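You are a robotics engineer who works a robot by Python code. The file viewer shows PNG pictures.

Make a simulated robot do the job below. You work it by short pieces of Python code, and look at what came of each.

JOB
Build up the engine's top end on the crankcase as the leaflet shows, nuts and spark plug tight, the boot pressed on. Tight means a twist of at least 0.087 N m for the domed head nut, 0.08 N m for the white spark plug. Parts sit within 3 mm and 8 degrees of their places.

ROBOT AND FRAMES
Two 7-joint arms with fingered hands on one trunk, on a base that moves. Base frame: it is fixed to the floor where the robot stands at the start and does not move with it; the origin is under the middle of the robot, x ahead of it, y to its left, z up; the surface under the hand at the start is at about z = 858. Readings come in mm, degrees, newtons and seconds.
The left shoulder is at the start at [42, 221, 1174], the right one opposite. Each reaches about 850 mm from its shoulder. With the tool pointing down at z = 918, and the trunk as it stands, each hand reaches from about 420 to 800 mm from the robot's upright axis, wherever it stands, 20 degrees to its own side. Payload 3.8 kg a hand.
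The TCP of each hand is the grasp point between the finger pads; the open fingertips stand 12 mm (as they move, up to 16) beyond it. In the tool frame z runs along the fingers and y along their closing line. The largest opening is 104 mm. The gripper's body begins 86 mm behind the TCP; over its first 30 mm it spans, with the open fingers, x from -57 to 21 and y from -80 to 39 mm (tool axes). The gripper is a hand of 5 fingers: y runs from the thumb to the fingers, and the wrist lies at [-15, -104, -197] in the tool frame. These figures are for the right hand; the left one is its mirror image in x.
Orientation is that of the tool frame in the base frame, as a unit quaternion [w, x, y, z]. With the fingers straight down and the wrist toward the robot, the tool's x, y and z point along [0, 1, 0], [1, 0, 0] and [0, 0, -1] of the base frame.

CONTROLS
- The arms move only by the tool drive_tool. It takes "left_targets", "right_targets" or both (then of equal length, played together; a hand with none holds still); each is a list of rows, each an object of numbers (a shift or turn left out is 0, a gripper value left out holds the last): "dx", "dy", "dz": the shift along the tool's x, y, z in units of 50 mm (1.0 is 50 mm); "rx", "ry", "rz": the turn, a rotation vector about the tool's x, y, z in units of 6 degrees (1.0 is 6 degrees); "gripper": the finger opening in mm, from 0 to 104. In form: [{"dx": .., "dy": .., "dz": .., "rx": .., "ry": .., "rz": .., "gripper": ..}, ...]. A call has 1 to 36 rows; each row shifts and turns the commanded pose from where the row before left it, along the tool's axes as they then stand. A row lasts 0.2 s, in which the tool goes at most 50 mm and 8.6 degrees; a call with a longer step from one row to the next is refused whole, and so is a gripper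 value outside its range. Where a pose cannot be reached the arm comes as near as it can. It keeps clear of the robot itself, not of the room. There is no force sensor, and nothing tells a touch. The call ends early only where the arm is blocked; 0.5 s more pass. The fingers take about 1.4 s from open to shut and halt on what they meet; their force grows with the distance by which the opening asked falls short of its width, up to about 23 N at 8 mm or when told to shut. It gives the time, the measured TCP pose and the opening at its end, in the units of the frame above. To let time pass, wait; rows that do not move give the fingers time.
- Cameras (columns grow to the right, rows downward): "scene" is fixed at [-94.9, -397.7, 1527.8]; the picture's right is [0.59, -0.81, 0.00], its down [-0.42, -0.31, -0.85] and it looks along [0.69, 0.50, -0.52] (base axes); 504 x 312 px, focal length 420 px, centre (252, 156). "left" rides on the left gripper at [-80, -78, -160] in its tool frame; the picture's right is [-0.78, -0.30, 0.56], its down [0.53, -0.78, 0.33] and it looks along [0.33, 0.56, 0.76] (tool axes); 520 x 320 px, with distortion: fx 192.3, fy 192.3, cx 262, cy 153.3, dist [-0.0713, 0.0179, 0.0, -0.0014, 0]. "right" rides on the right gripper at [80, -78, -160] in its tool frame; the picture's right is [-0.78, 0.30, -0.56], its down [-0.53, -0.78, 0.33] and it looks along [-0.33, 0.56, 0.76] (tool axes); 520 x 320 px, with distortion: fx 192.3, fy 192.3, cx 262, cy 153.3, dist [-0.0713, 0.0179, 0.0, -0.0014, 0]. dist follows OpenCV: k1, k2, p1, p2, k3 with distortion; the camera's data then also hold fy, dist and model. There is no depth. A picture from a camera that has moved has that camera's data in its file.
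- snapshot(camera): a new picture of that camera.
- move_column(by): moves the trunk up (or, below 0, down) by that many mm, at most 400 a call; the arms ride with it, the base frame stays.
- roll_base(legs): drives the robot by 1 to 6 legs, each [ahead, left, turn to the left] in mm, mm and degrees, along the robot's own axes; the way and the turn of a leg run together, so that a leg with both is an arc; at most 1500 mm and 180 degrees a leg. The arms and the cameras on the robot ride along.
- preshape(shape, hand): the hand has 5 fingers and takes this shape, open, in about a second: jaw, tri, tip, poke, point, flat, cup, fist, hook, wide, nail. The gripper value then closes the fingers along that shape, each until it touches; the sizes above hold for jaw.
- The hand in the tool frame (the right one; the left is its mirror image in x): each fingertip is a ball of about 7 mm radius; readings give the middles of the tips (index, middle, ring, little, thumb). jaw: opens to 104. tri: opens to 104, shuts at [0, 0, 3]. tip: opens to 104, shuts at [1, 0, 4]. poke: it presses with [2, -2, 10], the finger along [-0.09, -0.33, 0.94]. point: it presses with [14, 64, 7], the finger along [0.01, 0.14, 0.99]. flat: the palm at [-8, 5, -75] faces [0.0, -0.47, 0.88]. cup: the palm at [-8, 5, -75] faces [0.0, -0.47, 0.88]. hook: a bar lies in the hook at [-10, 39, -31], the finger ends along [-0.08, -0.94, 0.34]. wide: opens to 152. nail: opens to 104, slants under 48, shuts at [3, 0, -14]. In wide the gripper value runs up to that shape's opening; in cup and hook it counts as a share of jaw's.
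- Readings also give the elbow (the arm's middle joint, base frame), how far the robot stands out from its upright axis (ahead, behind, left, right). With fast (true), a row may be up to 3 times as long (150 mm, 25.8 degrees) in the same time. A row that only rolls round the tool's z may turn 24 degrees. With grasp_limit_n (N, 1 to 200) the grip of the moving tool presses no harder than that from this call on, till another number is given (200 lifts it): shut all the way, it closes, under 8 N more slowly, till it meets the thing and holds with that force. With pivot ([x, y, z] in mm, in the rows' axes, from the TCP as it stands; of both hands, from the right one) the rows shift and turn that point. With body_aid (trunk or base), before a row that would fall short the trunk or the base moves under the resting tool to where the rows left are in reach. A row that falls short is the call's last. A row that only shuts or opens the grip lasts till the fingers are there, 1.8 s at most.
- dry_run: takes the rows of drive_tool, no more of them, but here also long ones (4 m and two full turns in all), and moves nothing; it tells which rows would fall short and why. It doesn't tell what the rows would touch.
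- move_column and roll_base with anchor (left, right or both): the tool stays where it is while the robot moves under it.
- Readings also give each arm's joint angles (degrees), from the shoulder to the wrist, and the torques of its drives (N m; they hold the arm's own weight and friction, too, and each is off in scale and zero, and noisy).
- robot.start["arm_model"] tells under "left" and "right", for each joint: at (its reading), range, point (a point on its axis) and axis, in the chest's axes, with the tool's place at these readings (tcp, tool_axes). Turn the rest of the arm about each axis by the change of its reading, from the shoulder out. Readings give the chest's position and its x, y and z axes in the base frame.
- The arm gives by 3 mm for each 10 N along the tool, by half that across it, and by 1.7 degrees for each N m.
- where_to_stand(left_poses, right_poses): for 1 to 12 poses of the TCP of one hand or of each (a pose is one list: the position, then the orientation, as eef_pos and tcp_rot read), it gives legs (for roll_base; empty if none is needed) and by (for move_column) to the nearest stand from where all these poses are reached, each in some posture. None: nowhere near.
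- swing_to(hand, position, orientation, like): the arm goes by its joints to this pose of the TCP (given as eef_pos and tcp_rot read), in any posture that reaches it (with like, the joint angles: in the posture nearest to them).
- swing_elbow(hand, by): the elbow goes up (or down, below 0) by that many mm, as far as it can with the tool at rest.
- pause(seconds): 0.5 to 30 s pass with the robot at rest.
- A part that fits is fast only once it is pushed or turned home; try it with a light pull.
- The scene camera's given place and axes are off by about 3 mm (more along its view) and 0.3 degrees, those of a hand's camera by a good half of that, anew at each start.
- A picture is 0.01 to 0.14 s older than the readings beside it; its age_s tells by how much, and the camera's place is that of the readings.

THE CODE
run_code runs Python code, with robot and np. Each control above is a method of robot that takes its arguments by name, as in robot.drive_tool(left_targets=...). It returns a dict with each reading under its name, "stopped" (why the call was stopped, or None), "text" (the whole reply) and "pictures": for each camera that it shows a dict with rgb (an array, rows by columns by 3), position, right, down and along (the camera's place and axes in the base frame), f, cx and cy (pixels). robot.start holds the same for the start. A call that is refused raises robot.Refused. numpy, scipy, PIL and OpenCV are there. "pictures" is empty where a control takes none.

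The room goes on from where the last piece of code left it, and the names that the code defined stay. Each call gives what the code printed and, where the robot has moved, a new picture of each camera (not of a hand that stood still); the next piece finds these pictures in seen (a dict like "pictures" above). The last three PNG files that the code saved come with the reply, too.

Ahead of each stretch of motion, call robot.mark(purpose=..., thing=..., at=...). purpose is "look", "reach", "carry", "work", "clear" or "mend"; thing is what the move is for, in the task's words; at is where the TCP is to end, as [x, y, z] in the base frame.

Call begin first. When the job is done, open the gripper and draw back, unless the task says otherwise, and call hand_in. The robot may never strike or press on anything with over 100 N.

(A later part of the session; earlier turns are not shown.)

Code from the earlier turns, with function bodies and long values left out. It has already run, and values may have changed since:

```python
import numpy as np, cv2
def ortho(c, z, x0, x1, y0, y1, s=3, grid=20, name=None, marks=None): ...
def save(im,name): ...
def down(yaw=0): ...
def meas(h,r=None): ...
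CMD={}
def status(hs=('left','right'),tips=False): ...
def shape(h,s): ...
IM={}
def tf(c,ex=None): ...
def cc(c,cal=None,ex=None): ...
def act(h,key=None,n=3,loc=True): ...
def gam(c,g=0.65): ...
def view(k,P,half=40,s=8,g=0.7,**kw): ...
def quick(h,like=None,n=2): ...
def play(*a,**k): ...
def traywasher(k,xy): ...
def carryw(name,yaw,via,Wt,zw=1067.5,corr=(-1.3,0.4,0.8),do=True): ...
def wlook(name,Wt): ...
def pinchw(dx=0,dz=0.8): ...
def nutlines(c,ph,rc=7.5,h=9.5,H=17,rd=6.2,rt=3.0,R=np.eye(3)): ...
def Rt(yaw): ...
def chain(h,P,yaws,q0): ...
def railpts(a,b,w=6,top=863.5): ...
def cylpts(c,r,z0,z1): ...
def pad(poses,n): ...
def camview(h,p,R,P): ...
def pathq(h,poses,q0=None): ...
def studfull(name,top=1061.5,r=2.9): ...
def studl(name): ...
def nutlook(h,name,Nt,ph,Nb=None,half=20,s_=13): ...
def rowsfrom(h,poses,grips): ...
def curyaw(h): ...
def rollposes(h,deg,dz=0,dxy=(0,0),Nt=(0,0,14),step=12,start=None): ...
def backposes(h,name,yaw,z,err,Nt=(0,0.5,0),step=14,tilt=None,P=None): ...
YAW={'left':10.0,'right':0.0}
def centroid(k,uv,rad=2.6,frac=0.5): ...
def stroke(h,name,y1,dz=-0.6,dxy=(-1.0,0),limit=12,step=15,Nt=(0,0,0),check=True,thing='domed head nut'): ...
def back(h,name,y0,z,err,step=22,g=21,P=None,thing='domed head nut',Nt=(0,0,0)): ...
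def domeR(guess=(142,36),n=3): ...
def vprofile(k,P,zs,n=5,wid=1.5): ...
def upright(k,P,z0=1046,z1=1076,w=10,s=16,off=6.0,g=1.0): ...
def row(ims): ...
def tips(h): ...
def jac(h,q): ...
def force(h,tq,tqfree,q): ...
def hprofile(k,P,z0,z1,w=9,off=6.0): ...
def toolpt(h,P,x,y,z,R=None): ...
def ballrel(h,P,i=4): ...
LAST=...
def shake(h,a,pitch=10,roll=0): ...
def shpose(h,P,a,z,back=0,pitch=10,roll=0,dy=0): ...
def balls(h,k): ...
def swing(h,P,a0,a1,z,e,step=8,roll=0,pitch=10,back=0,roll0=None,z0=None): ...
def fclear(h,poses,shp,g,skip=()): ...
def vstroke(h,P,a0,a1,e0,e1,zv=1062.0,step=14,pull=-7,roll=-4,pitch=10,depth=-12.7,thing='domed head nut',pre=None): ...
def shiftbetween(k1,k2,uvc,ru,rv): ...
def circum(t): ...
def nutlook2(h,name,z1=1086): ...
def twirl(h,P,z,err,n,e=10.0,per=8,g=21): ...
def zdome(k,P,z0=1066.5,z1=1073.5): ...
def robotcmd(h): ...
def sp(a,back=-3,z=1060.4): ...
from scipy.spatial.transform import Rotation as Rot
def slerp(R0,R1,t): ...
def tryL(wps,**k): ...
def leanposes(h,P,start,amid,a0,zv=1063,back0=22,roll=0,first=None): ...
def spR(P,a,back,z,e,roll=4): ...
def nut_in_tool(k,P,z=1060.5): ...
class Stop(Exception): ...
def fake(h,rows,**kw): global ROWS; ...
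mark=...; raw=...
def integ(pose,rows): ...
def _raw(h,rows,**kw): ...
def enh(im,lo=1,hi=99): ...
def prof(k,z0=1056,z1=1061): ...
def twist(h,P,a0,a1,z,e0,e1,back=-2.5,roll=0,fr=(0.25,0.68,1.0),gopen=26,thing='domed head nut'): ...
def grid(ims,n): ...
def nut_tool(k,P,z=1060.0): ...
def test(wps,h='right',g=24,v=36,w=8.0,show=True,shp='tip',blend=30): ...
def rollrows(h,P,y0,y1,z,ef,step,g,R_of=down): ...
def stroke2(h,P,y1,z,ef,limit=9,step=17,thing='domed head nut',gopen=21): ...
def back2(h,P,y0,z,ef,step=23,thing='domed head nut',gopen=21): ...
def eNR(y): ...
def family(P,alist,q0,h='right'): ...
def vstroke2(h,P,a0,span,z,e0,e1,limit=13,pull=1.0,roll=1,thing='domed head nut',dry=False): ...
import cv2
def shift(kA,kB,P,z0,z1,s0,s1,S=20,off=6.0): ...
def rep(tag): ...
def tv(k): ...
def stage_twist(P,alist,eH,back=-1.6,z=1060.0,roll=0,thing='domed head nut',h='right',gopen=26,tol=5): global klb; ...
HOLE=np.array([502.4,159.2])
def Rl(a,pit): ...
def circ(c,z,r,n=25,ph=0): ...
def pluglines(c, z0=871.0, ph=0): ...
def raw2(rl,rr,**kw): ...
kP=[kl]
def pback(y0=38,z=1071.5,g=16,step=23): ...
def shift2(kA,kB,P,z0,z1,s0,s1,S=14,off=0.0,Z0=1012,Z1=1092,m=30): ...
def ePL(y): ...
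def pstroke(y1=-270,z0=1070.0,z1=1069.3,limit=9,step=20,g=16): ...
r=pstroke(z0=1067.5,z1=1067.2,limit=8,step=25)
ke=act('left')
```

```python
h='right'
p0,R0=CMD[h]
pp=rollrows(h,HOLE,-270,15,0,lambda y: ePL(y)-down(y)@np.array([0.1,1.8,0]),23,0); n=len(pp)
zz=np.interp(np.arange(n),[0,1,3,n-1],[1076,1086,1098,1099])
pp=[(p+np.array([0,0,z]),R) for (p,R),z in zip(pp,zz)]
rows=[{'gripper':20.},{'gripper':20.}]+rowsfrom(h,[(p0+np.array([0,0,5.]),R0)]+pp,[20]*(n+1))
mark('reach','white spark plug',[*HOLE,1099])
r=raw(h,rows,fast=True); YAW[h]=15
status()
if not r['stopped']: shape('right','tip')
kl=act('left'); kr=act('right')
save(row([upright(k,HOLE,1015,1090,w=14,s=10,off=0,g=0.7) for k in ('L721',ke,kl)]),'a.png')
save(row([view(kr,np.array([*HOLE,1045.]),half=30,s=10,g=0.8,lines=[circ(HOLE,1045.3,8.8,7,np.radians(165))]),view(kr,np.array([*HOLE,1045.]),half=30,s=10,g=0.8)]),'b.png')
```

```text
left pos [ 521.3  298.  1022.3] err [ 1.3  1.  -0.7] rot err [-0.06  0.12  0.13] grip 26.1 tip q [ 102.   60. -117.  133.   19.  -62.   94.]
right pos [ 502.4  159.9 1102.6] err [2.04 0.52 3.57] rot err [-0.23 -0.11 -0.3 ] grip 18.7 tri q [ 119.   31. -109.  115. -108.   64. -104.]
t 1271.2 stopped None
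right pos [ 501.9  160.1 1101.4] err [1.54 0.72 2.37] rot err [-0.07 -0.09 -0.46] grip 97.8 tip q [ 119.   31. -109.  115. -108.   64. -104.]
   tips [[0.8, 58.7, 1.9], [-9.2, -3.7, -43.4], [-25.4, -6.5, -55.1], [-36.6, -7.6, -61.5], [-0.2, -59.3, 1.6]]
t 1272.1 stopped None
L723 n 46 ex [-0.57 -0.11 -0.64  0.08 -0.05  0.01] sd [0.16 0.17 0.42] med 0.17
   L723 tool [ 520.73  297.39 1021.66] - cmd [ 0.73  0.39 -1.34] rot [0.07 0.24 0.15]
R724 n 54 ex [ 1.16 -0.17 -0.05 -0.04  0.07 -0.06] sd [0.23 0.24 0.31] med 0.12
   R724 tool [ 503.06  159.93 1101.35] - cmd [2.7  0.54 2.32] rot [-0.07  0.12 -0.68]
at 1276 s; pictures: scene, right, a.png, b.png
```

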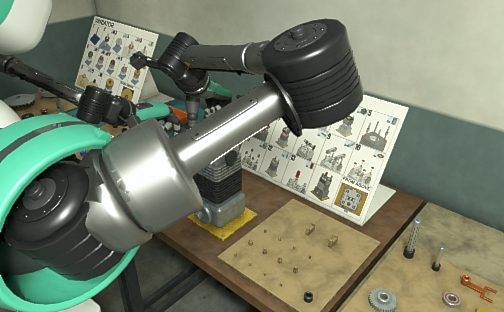

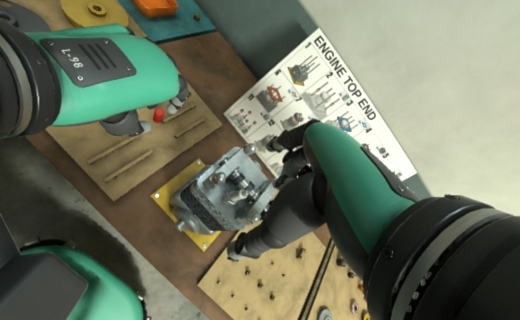

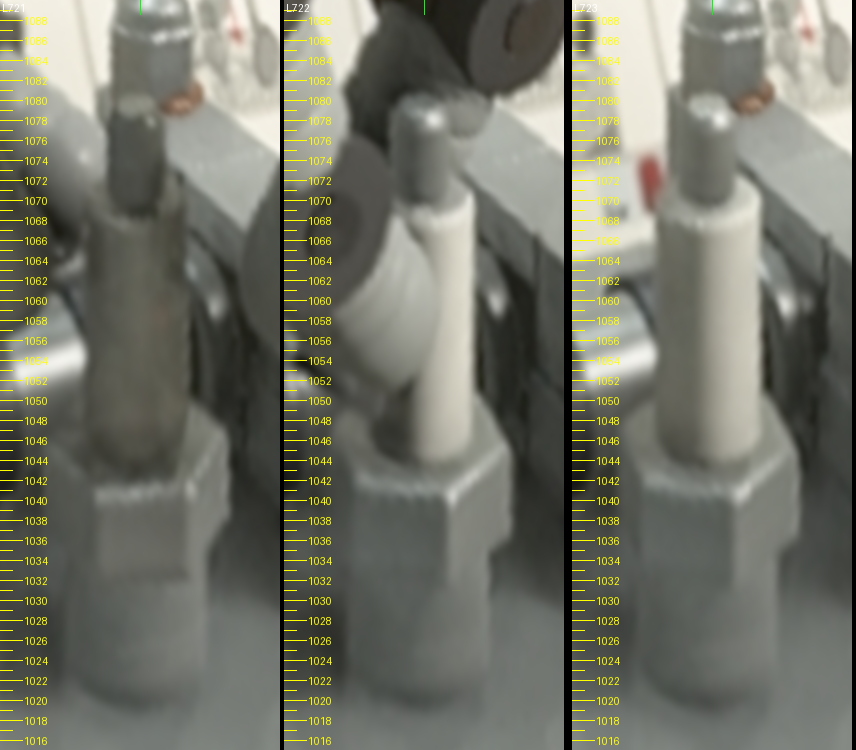

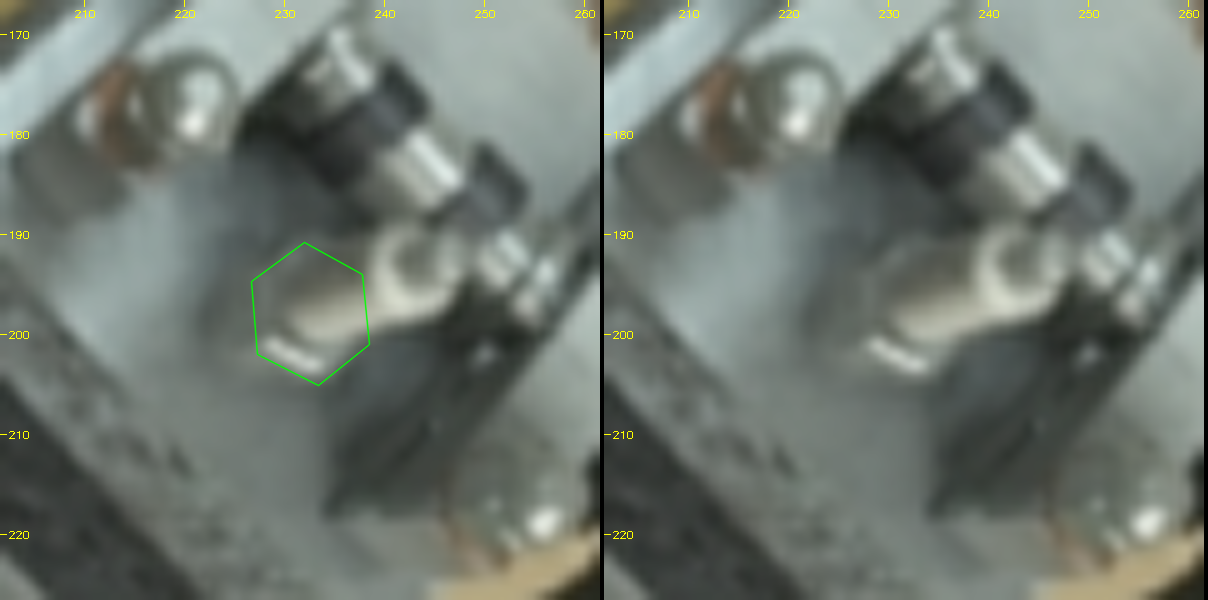

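```python
PL=np.array([502.8,159.4])
ePq=np.array([2.4,0.3,1.0])
def pq(yaw,z,e=None,tilt=0):
    R=down(yaw)@Rot.from_rotvec([np.radians(tilt),0,0]).as_matrix()
    return (np.array([*PL,z-3.3])-R@np.array([0.3,-0.5,3.3])-(ePq if e is None else e),R)
zs=[1100,1097,1093,1087,1079,1070,1062,1057,1056]
gs=[70,45,24,19,19,19,19,19,19]
poses=[pq(15,z) for z in zs]
mark('reach','white spark plug',poses[-1][0]+ePq)
r=play({'right':poses},{'right':gs},grasp_limit_n=200)
rep('above'); kl=act('left'); kr=act('right'); print(nut_tool(kr,PL,1043.5))
p,R=tf(cc(kr)); f=np.array(LAST['right_fingertips']); print('idx',np.round(p+R@f[0],1),'th',np.round(p+R@f[4],1))
save(row([view(kl,np.array([*PL,1052.]),half=45,s=6,g=0.7),tv(kr)]),'a.png')
```

```text
right pos [ 503.3  159.  1056.6] err [2.34 0.06 1.6 ] rot err [-0.23 -0.11 -0.46] grip 16.2 tip q [ 115.   30. -113.  115. -115.   61. -100.]
t 1279.1 stopped None
above t 1279.1 idx [0.8, 15.4, 4.2] th [-0.1, -16.6, 3.4] w 16.2 err [2.3 0.1 1.6] tq [-0.82, -0.18, -0.01]
L725 n 38 ex [-0.49 -0.2  -0.77  0.08 -0.05  0.02] sd [0.17 0.18 0.42] med 0.16
   L725 tool [ 520.81  297.3  1021.53] - cmd [ 0.81  0.3  -1.47] rot [0.08 0.23 0.15]
R726 n 61 ex [ 0.85 -0.24 -0.1   0.15  0.17 -0.04] sd [0.16 0.17 0.26] med 0.13
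   R726 tool [ 504.15  158.76 1056.5 ] - cmd [ 3.19 -0.18  1.5 ] rot [-0.07  0.09 -0.62]
[ 1.  -1.1 13. ]
idx [ 518.9  163.3 1052.3] th [ 488.1  154.5 1053.1]
at 1279 s; pictures: scene, right, a.png
```

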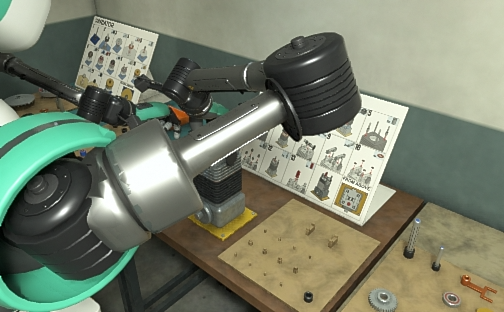

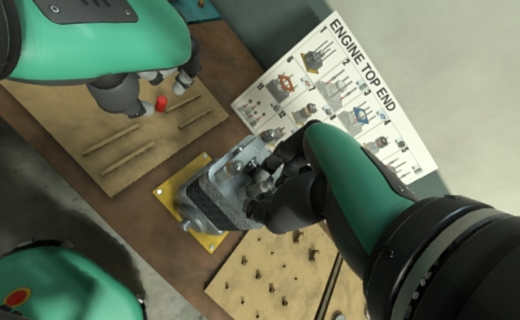

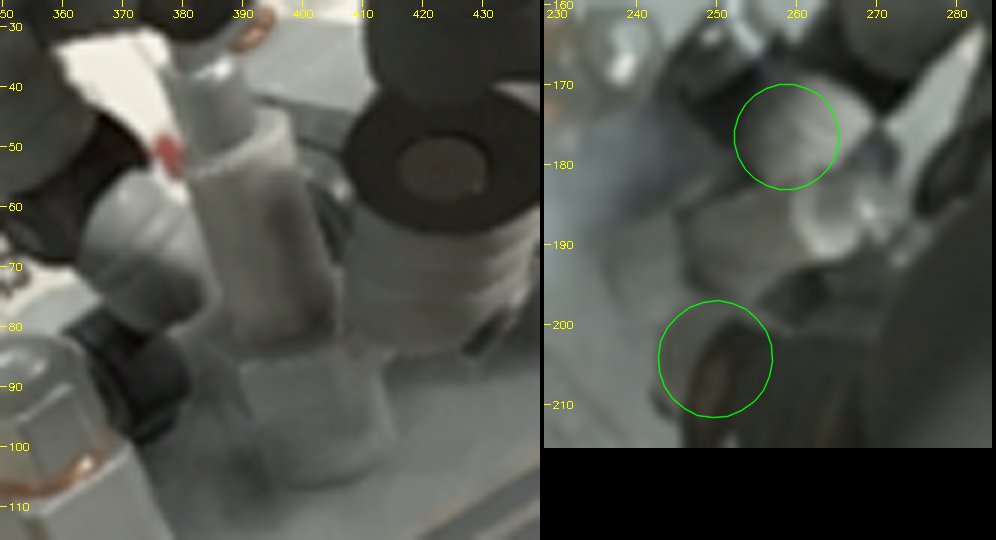

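```python
ePq=np.array([3.0,-0.3,1.4])
off=down(15)@np.array([0,-1.2,0])
poses=[(p+off,R) for p,R in [pq(15,z) for z in (1054,1050.5,1047.8,1046.8,1046.8)]]
mark('reach','white spark plug',poses[-1][0]+ePq)
r=play({'right':poses},{'right':[19,19,19,15,15]})
rep('on hex'); kl=act('left'); kr=act('right'); print(nut_tool(kr,PL,1043.5))
p,R=tf(cc(kr)); f=np.array(LAST['right_fingertips']); print('idx',np.round(p+R@f[0],1),'th',np.round(p+R@f[4],1))
save(row([view(kl,np.array([*PL,1048.]),half=40,s=7,g=0.55),view(kr,np.array([*PL,1048.]),half=28,s=9,g=0.6)]),'a.png')
```

```text
right pos [ 502.   158.  1050.1] err [ 2.8  -1.23  4.7 ] rot err [-0.21 -0.27 -0.71] grip 14.2 tip q [ 115.   30. -113.  116. -117.   61.  -98.]
t 1280.6 stopped None
on hex t 1280.6 idx [0.9, 15.6, 4.2] th [-0.1, -15.5, 3.1] w 14.2 err [ 2.8 -1.2  4.7] tq [-0.04, -1.1, 0.07]
L727 n 38 ex [ 0.38  1.26 -0.13  0.09 -0.09 -0.07] sd [0.18 0.19 0.43] med 0.17
   L727 tool [ 520.78  296.46 1021.67] - cmd [ 0.78 -0.54 -1.33] rot [0.16 0.22 0.19]
R728 n 64 ex [ 0.42 -0.49 -0.36  0.09  0.09  0.  ] sd [0.16 0.17 0.24] med 0.14
   R728 tool [ 502.42  157.51 1049.74] - cmd [ 3.22 -1.72  4.34] rot [-0.02 -0.14 -0.8 ]
[1.7 0.8 6.2]
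idx [ 517.3  162.2 1045.6] th [ 487.4  153.6 1046.6]
at 1284 s; pictures: scene, right, a.png
```

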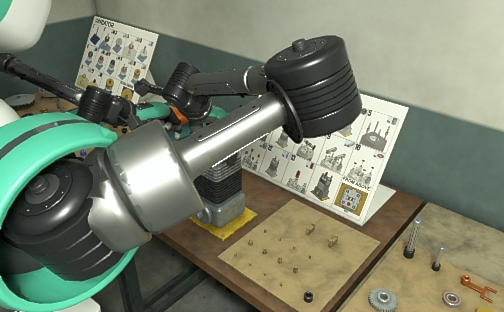

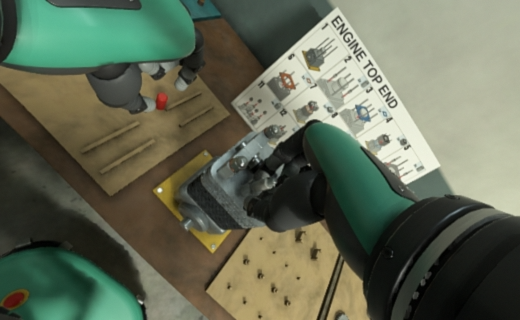

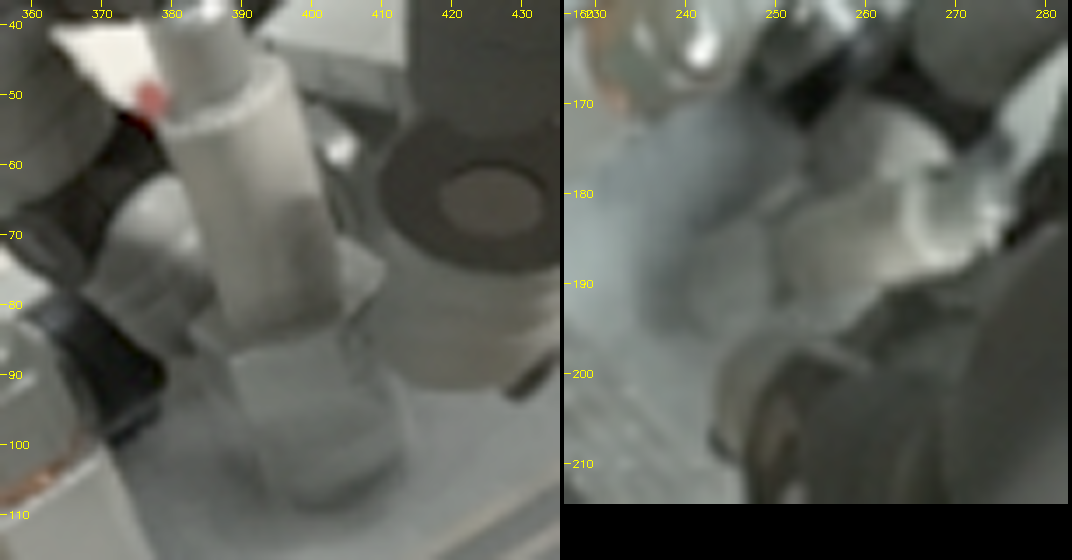

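```python
import inspect
print(status())
rep('now')
print(CMD['right'], ePq)
print(tips('right'))
k=act('left')
print(k)
save(row([view(k,np.array([502.4,159.2,1046]),half=45,s=7,g=0.7)]),'a.png')
```

```text
left pos [ 520.4  295.2 1021.8] err [ 0.4 -1.8 -1.2] rot err [-0.29  0.04  0.01] grip 26.7 tip q [ 102.   60. -117.  133.   18.  -62.   94.]
right pos [ 502.   158.  1050.1] err [ 2.8  -1.23  4.7 ] rot err [-0.21 -0.27 -0.71] grip 14.2 tip q [ 115.   30. -113.  116. -117.   61.  -98.]
t 1280.6 stopped None
None
now t 1280.6 idx [0.9, 15.6, 4.2] th [-0.1, -15.5, 3.1] w 14.2 err [ 2.8 -1.2  4.7] tq [-0.04, -1.1, 0.07]
(array([ 499.2 ,  159.23, 1045.4 ]), array([[-0.26,  0.97,  0.  ],
       [ 0.97,  0.26,  0.  ],
       [ 0.  ,  0.  , -1.  ]])) [ 3.  -0.3  1.4]
idx [0.9, 15.6, 4.2] th [-0.1, -15.5, 3.1] w 14.2 err [ 2.8 -1.2  4.7] tq [-0.04, -1.1, 0.07]
L729 n 39 ex [ 0.43  1.25 -0.05  0.09 -0.09 -0.06] sd [0.18 0.19 0.43] med 0.18
   L729 tool [ 520.83  296.45 1021.75] - cmd [ 0.83 -0.55 -1.25] rot [0.16 0.22 0.19]
L729
at 1288 s; pictures: a.png
```

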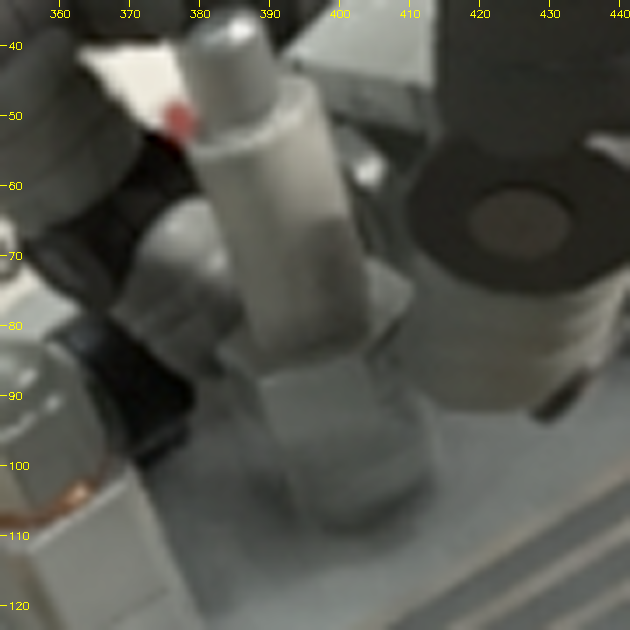

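```python
kr=act('right',loc=False)
print(kr)
import PIL.Image as PI
a=view(k,np.array([502.4,159.2,1062]),half=110,s=4,g=0.7)
save(a,'a.png')
im=IM[kr]
print(type(im), im.keys() if isinstance(im,dict) else None)
b=view(kr,np.array([502.4,159.2,1056]),half=60,s=7,g=0.7)
save(b,'b.png')
```

```text
R730 tool [ 502.   158.  1050.1] - cmd [ 2.8  -1.23  4.7 ] rot [-0.11 -0.22 -0.8 ]
R730
<class 'dict'> dict_keys(['position', 'right', 'down', 'along', 'f', 'cx', 'cy', 'fy', 'dist', 'model', 'age_s', 'rgb', 'cam', 'tcp', 'R', 'cmd', 'tips', 'R0'])
at 1292 s; pictures: a.png, b.png
```

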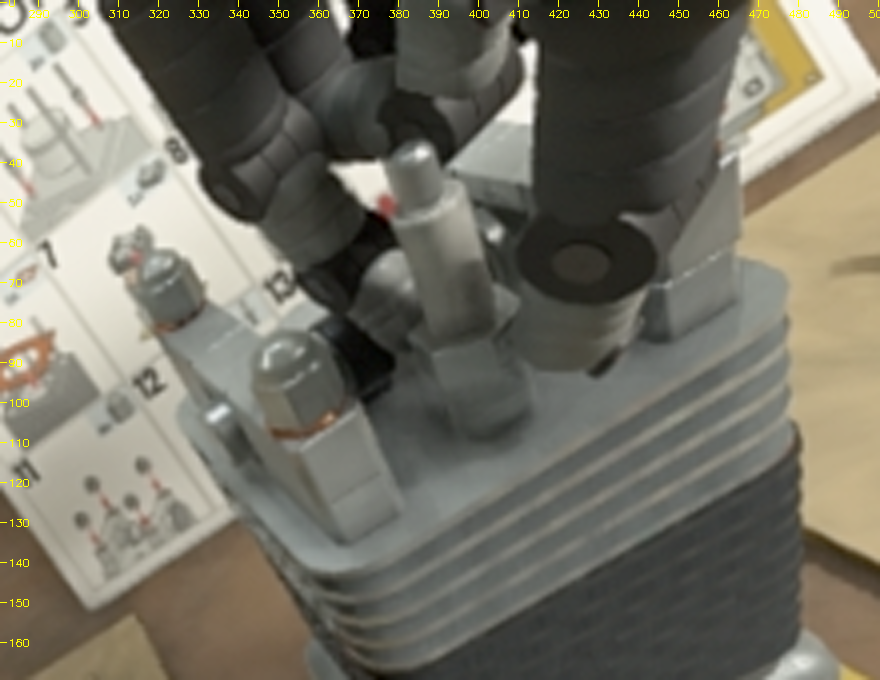

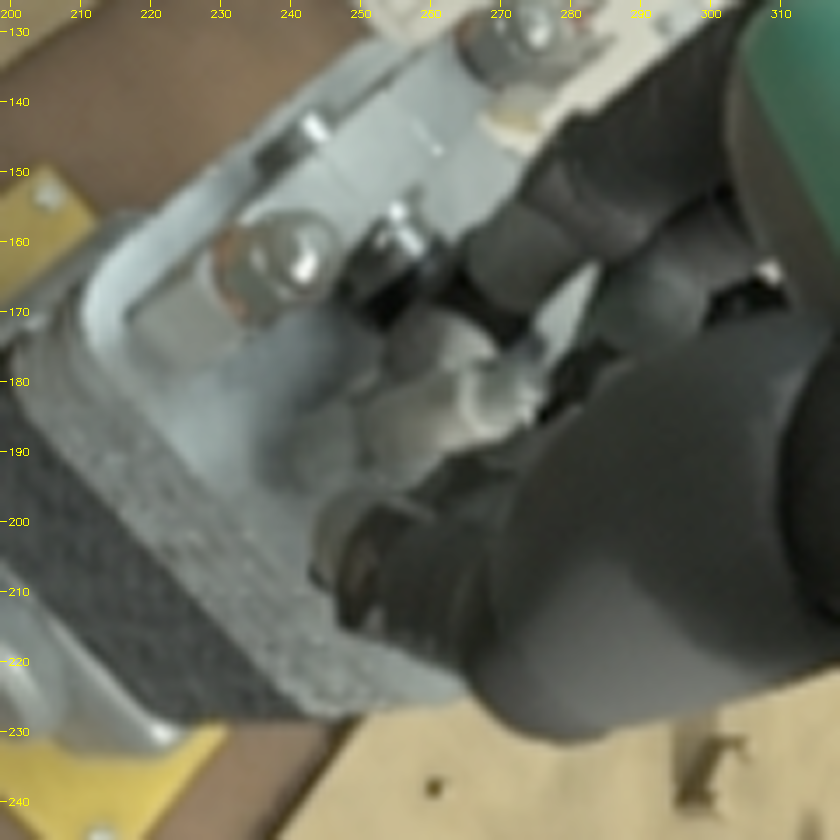

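```python
print([x for x in LAST.keys()])
for x in LAST.keys():
    if 'tip' in x or 'finger' in x: print(x, LAST[x])
print(IM[kr]['tips'])
for t in (0,7,-7):
    p,R=pq(15,1046.8,tilt=t); print(t,p.round(2)); print(R.round(3))
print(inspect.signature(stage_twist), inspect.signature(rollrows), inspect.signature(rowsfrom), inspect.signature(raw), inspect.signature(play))
```

```text
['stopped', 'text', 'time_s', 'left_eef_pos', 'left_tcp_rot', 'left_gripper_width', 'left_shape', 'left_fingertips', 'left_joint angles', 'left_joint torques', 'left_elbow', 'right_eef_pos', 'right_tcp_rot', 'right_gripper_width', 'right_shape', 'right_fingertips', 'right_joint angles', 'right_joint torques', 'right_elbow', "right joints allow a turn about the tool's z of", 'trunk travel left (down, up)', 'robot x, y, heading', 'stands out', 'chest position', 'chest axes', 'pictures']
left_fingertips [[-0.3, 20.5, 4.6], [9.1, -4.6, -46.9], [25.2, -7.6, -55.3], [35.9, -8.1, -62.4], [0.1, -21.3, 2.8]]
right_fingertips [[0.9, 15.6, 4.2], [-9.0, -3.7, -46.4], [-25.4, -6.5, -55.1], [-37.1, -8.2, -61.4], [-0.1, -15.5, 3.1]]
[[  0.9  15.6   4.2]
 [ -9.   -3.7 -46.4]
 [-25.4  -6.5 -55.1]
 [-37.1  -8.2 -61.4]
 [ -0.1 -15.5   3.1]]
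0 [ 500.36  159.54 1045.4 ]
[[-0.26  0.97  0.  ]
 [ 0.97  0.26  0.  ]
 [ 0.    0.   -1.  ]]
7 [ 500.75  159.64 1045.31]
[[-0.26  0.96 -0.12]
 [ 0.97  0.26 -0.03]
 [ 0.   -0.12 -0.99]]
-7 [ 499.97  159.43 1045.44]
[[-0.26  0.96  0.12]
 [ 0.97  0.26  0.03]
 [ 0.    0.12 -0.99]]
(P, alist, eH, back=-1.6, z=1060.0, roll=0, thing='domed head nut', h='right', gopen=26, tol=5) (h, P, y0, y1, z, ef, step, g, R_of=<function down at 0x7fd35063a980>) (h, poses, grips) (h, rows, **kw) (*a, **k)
at 1292 s; pictures: none, as the robot has not moved
```

```python
mark('work','white spark plug',[502.4,159.2,1047])
def ppose(yaw,z=1046.8,tilt=-4,ox=0.6,oy=-0.6):
    p,R=pq(yaw,z,tilt=tilt)
    return p+down(yaw)@np.array([ox,oy,0]),R
P1=ppose(15,1046.5)
rows=rowsfrom('right',[P1,P1],[15,15])
r=raw('right',rows,grasp_limit_n=200)
rep('tilted')
def tipsb(h='right'):
    p,R=meas(h); T=np.array(LAST[h+'_fingertips'])
    return (p+(R@T[[0,4]].T).T).round(1)
print(tipsb())
k=act('left'); kr=act('right',loc=False)
print(nut_tool(kr,np.array(HOLE),1043))
save(row([view(k,np.array([502.4,159.2,1046]),half=45,s=7,g=0.7),view(kr,np.array([502.4,159.2,1050]),half=45,s=7,g=0.7)]),'a.png')
```

```text
tilted t 1293.2 idx [0.9, 14.6, 3.9] th [-0.1, -15.5, 3.1] w 14.4 err [ 2.7 -1.8  2.2] tq [-0.35, -1.15, 0.09]
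[[ 516.3  162.7 1044.4]
 [ 487.4  154.2 1043.1]]
L731 n 39 ex [ 0.45  1.31  0.29  0.02  0.   -0.13] sd [0.16 0.21 0.44] med 0.17
   L731 tool [ 520.75  296.81 1022.19] - cmd [ 0.75 -0.19 -0.81] rot [0.09 0.31 0.12]
   R732 tool [ 502.1  158.1 1047.3] - cmd [ 2.7  -1.8   2.17] rot [-0.1  -0.12 -0.68]
[1.  0.3 4.3]
at 1297 s; pictures: scene, right, a.png
```

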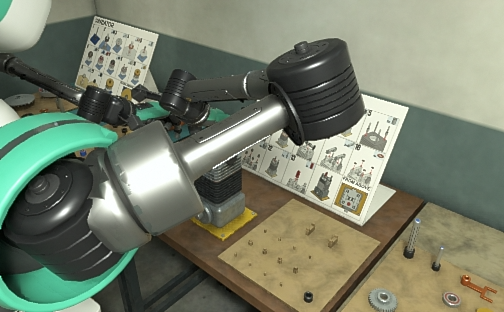

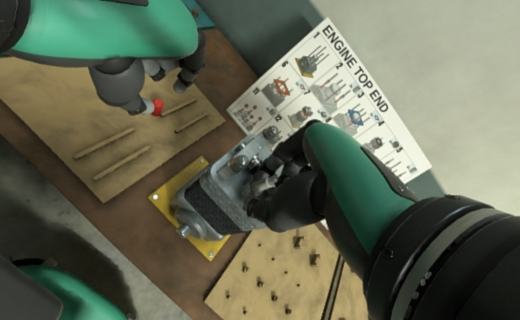

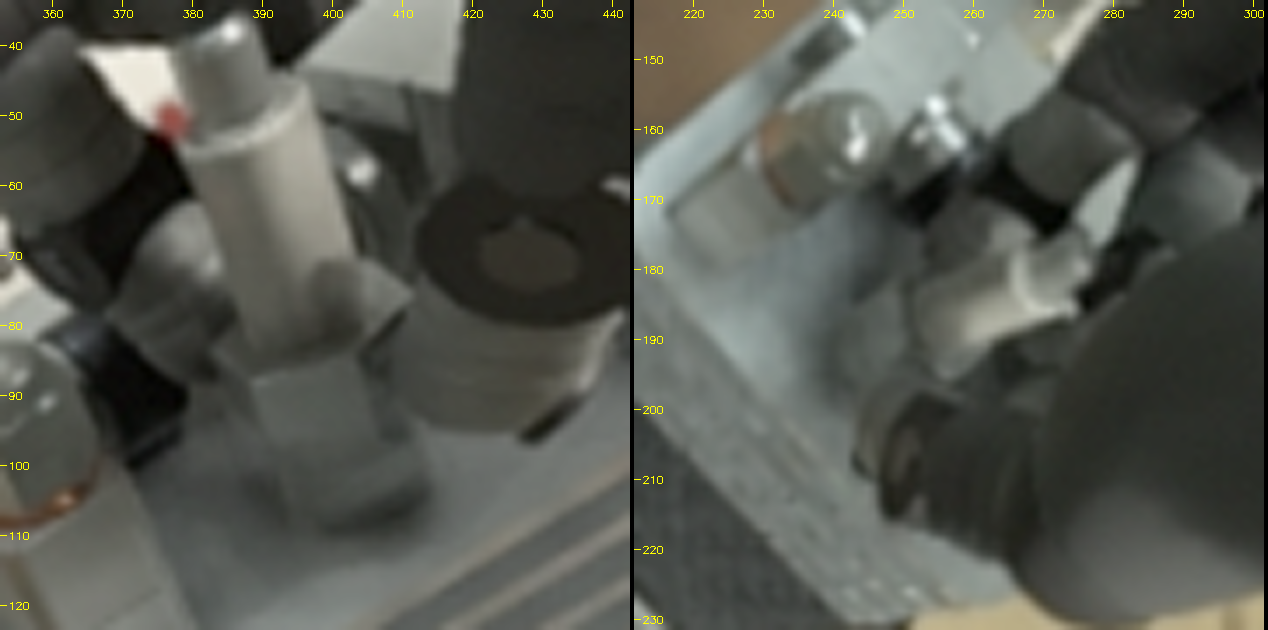

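```python
r=raw('right',[dict(gripper=10),dict(gripper=10),dict(gripper=10)],grasp_limit_n=200)
rep('10'); print(tipsb())
T=np.array(LAST['right_fingertips'])
if LAST['right_gripper_width']>9.5 and abs(T[0,0]-T[4,0])<3:
    r=raw('right',[dict(gripper=0),dict(gripper=0),dict(gripper=0)],grasp_limit_n=200)
    rep('0'); print(tipsb())
k=quick('left',like='L731'); kr=act('right',loc=False)
print(nut_tool(kr,np.array(HOLE),1043))
save(row([view(k,np.array([502.4,159.2,1046]),half=45,s=7,g=0.7),view(kr,np.array([502.4,159.2,1050]),half=45,s=7,g=0.7)]),'a.png')
```

```text
10 t 1302.0 idx [1.4, 12.4, 4.0] th [0.2, -12.9, 3.0] w 11.0 err [2.7 0.3 2.7] tq [-0.68, -0.3, -0.01]
[[ 514.   164.7 1044.6]
 [ 489.8  157.2 1043.9]]
0 t 1303.0 idx [0.6, 12.4, 3.8] th [-0.3, -11.6, 2.4] w 10.5 err [ 2.8 -0.1  2.5] tq [-0.76, -0.5, 0.15]
[[ 514.3  163.5 1044.6]
 [ 491.2  156.6 1044.4]]
   R734 tool [ 502.2  159.8 1047.6] - cmd [ 2.8  -0.1   2.47] rot [-0.13 -0.01 -0.67]
[-0.6 -0.3  4.6]
at 1303 s; pictures: scene, right, a.png
```

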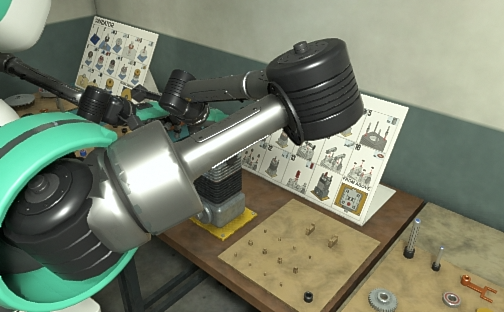

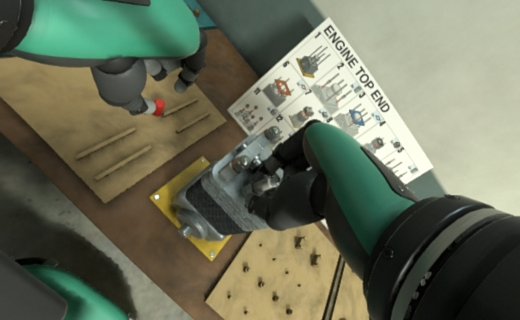

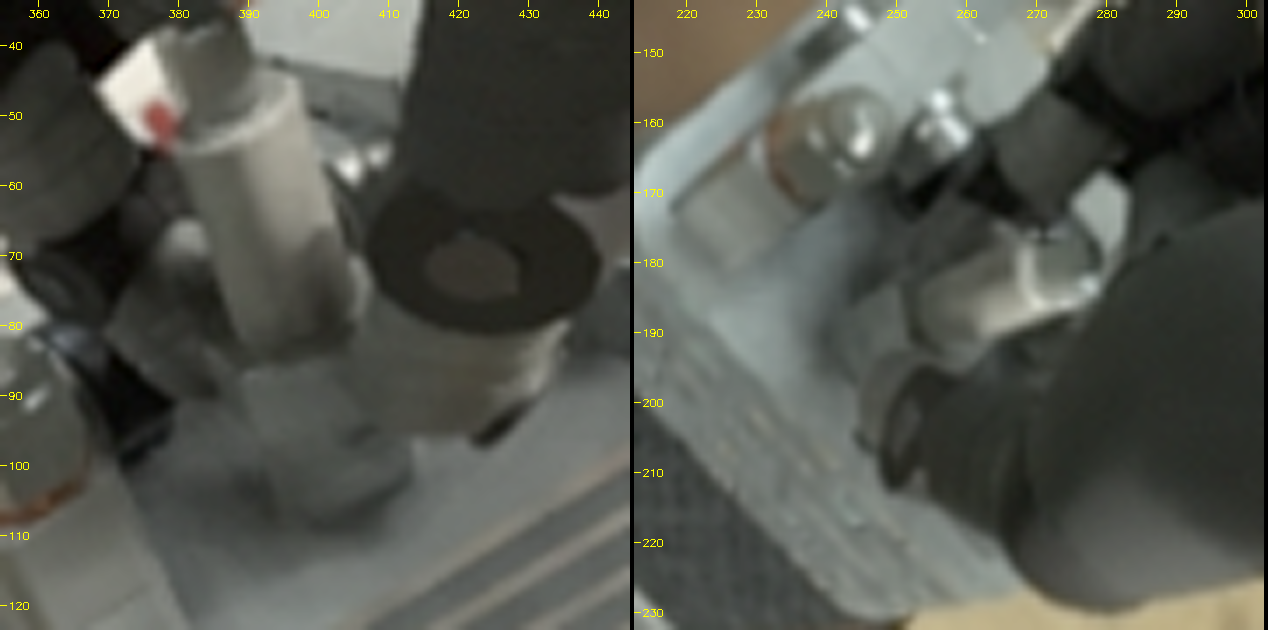

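```python
KS=[]
def ptw(ys,z=1045.8,ox=0.0,oy=-0.4):
    poses=[ppose(y,z,ox=ox,oy=oy) for y in ys]
    r=raw('right',rowsfrom('right',poses,[0]*len(poses)),grasp_limit_n=200)
    rep(str(ys[-1])); print(tipsb())
    T=np.array(LAST['right_fingertips'])
    p,R=meas('right')
    e=p-CMD['right'][0]
    ok=(not LAST['stopped']) and LAST['right_gripper_width']>8 and abs(T[0,0]-T[4,0])<9 and np.linalg.norm(e-ePq)<5
    return ok
for ys in ([11,7,3],[-1,-5,-9],[-13,-17]):
    ok=ptw(ys)
    KS.append(quick('left',like='L731',n=1))
    if not ok: print('not ok'); break
save(row([view(kk,np.array([502.4,159.2,1046]),half=40,s=6,g=0.7) for kk in KS]),'a.png')
save(row([upright(kk,HOLE,1025,1060,w=14,s=12,off=0,g=0.7) for kk in ['L731']+KS]),'b.png')
```

```text
3 t 1304.1 idx [0.6, 12.4, 3.8] th [-0.9, -12.4, 3.3] w 9.4 err [2.6 1.1 3.1] tq [-0.77, 0.23, 0.0]
[[ 514.9  161.7 1044.6]
 [ 490.2  159.  1043.4]]
-9 t 1305.1 idx [2.3, 10.9, 4.1] th [-2.3, -11.6, 2.8] w 8.0 err [1.6 0.5 3.4] tq [-0.73, 0.49, 0.09]
[[ 512.6  160.3 1044.5]
 [ 489.6  159.5 1044.2]]
not ok
at 1305 s; pictures: scene, right, a.png, b.png
```

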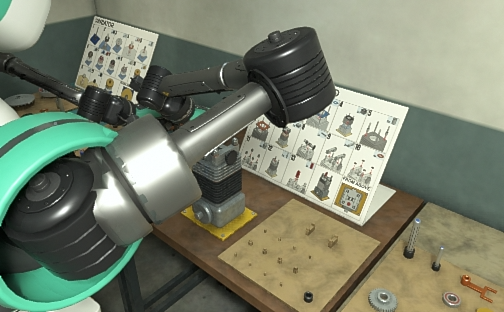

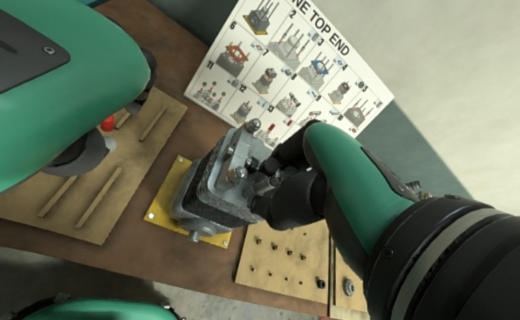

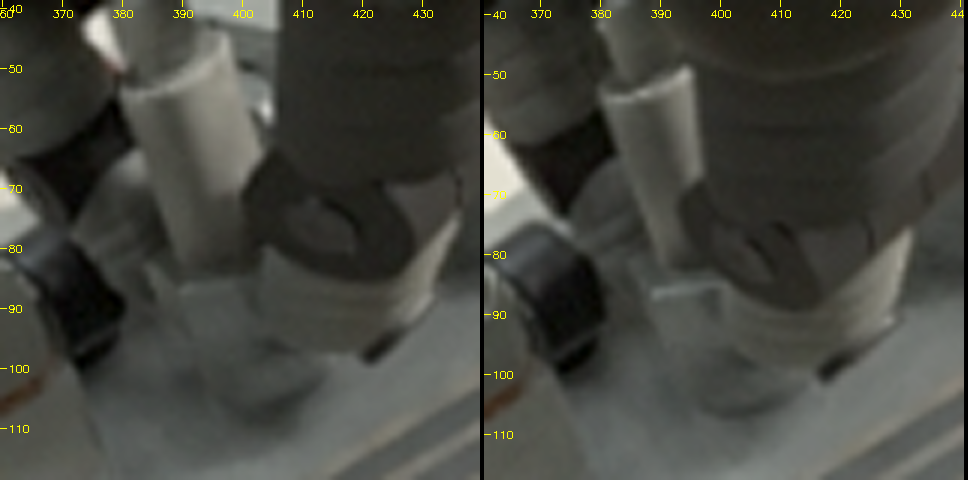

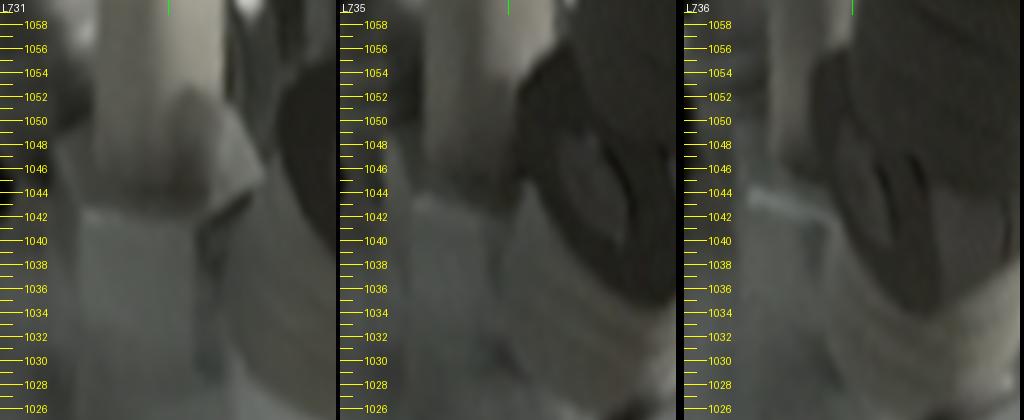

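```python
def ptw(ys,z=1045.8,ox=0.0,oy=-0.4,wmin=6):
    poses=[ppose(y,z,ox=ox,oy=oy) for y in ys]
    r=raw('right',rowsfrom('right',poses,[0]*len(poses)),grasp_limit_n=200)
    rep(str(ys[-1])); tb=tipsb(); d=tb[0]-tb[1]
    print(tb, 'line',round(np.degrees(np.arctan2(d[1],d[0])),1),'dist',round(np.linalg.norm(d),1))
    T=np.array(LAST['right_fingertips'])
    p,R=meas('right')
    e=p-CMD['right'][0]
    return (not LAST['stopped']) and LAST['right_gripper_width']>wmin and abs(T[0,0]-T[4,0])<10 and np.linalg.norm(e-ePq)<5
KS=[]
for ys in ([-13,-17],[-21,-25]):
    ok=ptw(ys)
    KS.append(quick('left',like='L731',n=1))
    if not ok: print('not ok'); break
save(row([view(kk,np.array([502.4,159.2,1046]),half=40,s=6,g=0.7) for kk in KS]),'a.png')
save(row([upright(kk,HOLE,1025,1060,w=14,s=12,off=0,g=0.7) for kk in ['L731']+KS]),'b.png')
```

```text
-17 t 1305.8 idx [2.3, 10.9, 4.1] th [-3.0, -11.9, 2.6] w 7.7 err [1.7 0.8 3.4] tq [-0.57, 0.52, 0.12]
[[ 512.6  159.2 1044.5]
 [ 489.2  160.9 1044.4]] line -4.2 dist 23.5
-25 t 1306.6 idx [2.3, 10.9, 4.1] th [-2.1, -12.2, 3.0] w 7.7 err [1.7 0.3 3.4] tq [-0.79, 0.87, 0.18]
[[ 512.4  157.2 1044.5]
 [ 489.6  162.9 1044. ]] line -14.0 dist 23.5
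at 1307 s; pictures: scene, right, a.png, b.png
```

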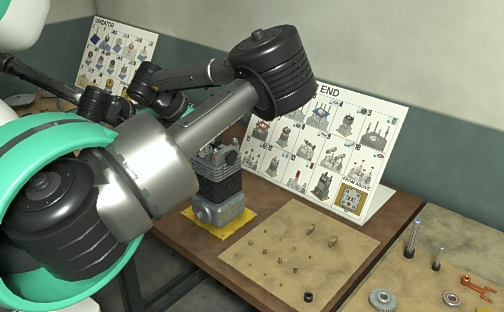

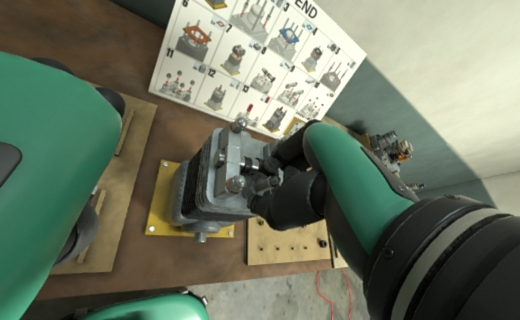

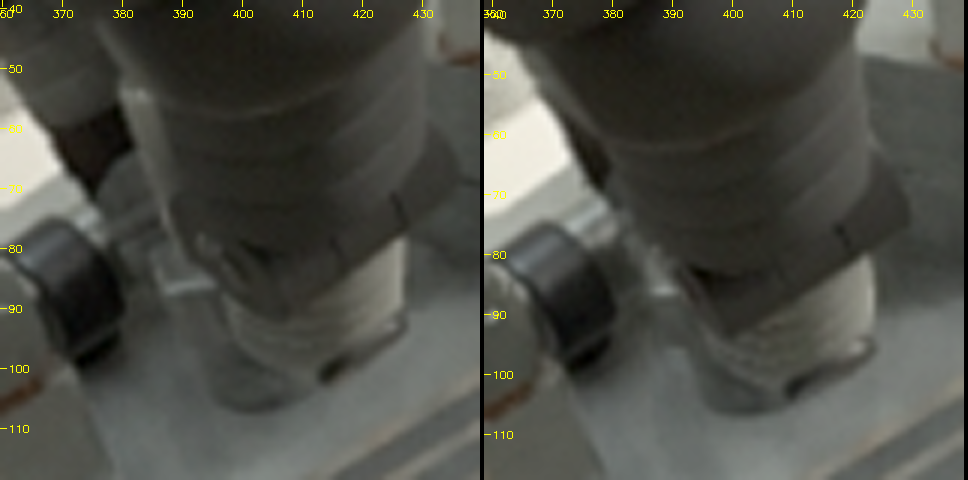

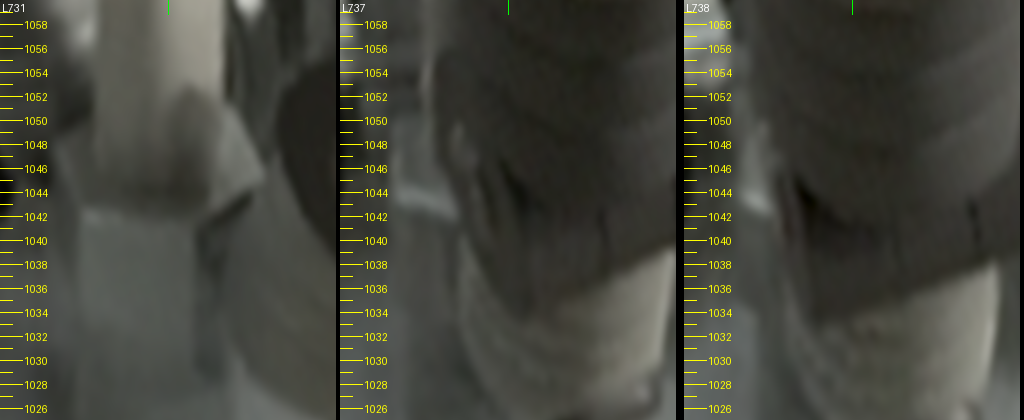

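```python
KS=[]
for ys in ([-29,-33],[-37,-40]):
    ok=ptw(ys)
    KS.append(quick('right',n=1))
    if not ok: print('not ok'); break
save(row([view(kk,np.array([502.4,159.2,1046]),half=35,s=8,g=0.7) for kk in KS]),'a.png')
```

```text
-33 t 1307.4 idx [2.3, 10.9, 4.1] th [-4.1, -12.7, 2.8] w 7.4 err [2.5 1.7 2. ] tq [-0.27, 1.54, 0.07]
[[ 512.6  157.1 1043.1]
 [ 489.3  164.6 1042.7]] line -17.8 dist 24.5
-40 t 1308.2 idx [2.3, 10.9, 4.1] th [-4.3, -12.2, 2.4] w 7.8 err [3.2 1.  2.8] tq [-0.03, 1.6, 0.15]
[[ 512.8  155.3 1044. ]
 [ 490.7  164.9 1043.9]] line -23.5 dist 24.1
at 1308 s; pictures: scene, right, a.png
```

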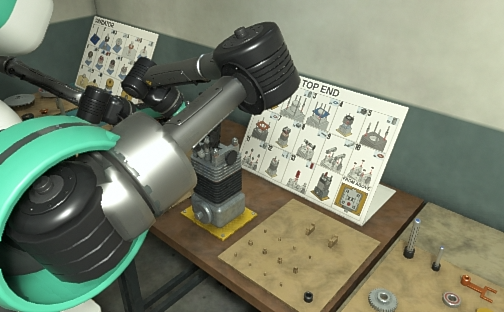

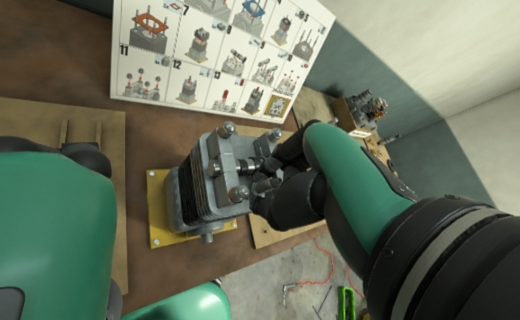

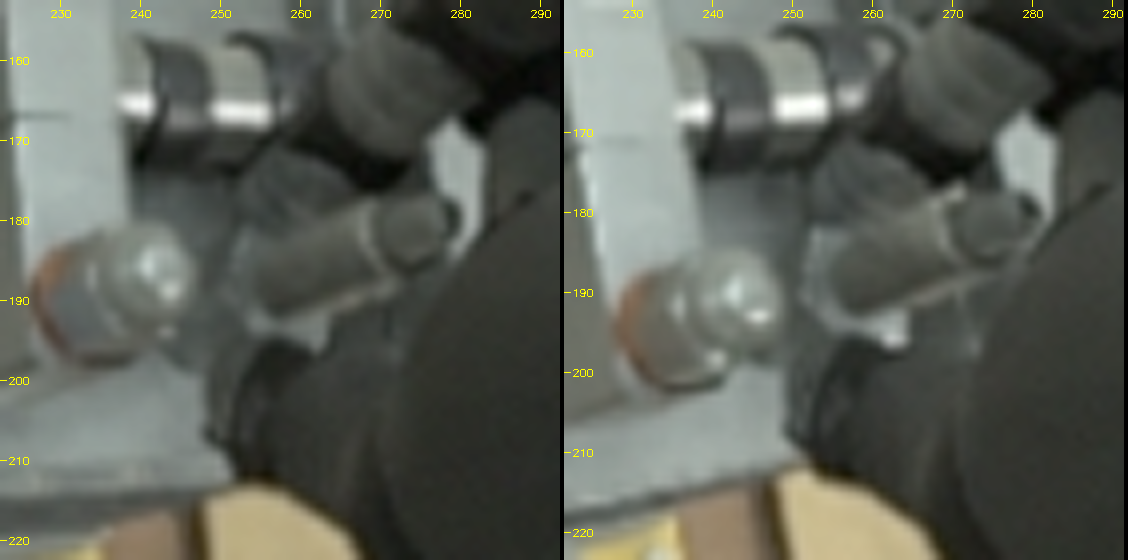

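```python
r=raw('right',[dict(gripper=16),dict(gripper=16)],grasp_limit_n=200)
rep('open'); print(tipsb())
kr=act('right',loc=False)
print(nut_tool(kr,np.array(HOLE),1043))
save(row([view(kr,np.array([502.4,159.2,1046]),half=35,s=9,g=0.7),ortho(gam(kr,0.7),1046.2,485,520,142,177,s=18,grid=5)]),'a.png')
```

```text
open t 1309.3 idx [1.8, 14.9, 3.3] th [-4.4, -15.4, 3.1] w 18.3 err [ 2.2 -0.1  2.4] tq [-0.73, 0.48, 0.01]
[[ 514.4  151.1 1044.7]
 [ 487.3  165.9 1042.5]]
   R741 tool [ 501.7  159.5 1046.8] - cmd [ 2.19 -0.05  2.37] rot [-0.17 -0.4  -0.31]
[0.2 0.4 3.8]
at 1309 s; pictures: scene, right, a.png
```

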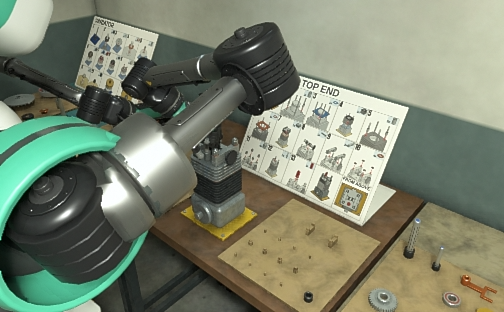

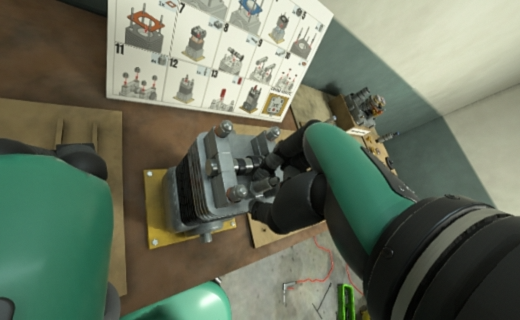

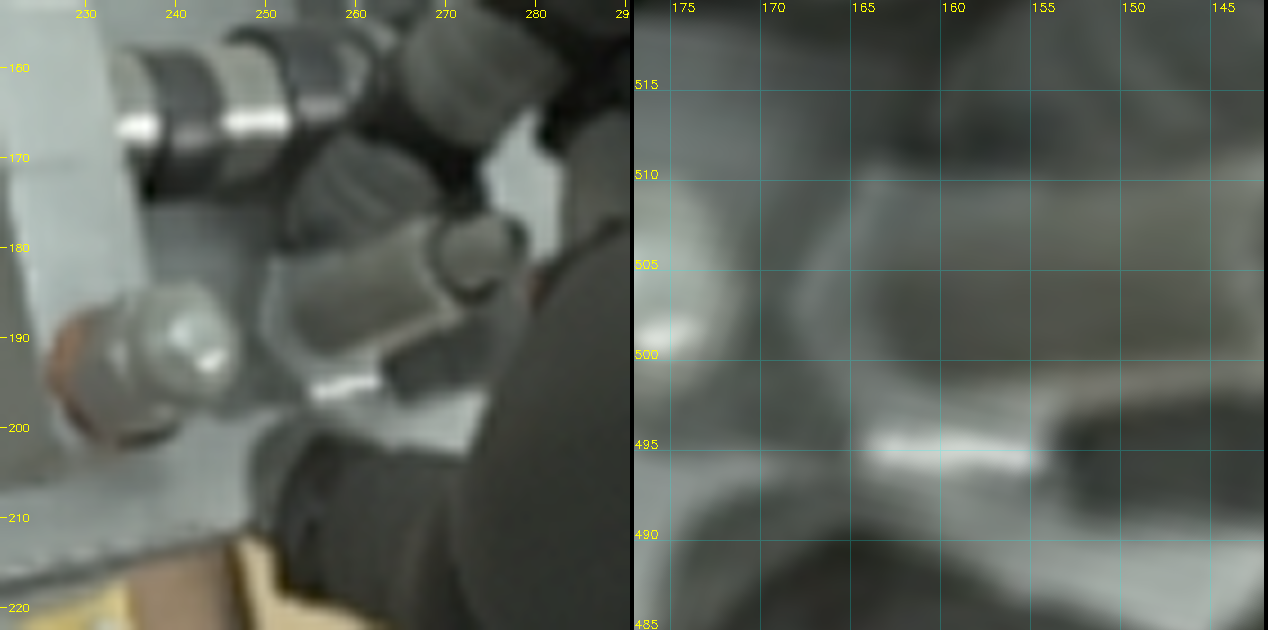

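```python
def hexo(kk,ang,c=(502.4,159.2),s=16,g=0.6):
    import cv2
    im=ortho(gam(kk,g),1046.2,487,518,144,175,s=s,grid=100)
    im=np.array(im).copy()
    for a in range(6):
        x=c[0]+10.5*np.cos(np.radians(ang+60*a)); y=c[1]+10.5*np.sin(np.radians(ang+60*a))
        cv2.circle(im,(int((175-y)*s),int((518-x)*s)),2,(255,0,0),-1)
    return PI.fromarray(im)
print([x for x in IM.keys()][-12:])
save(row([hexo(kk,27) for kk in ['R739','R740','R741']]),'a.png')
save(row([upright(kk,HOLE,1035,1060,w=14,s=14,off=0,g=0.6) for kk in ['L736','L737','L738']]),'b.png')
```

```text
['R730', 'L731', 'R732', 'L733', 'R734', 'L735', 'L736', 'L737', 'L738', 'R739', 'R740', 'R741']
at 1309 s; pictures: a.png, b.png
```

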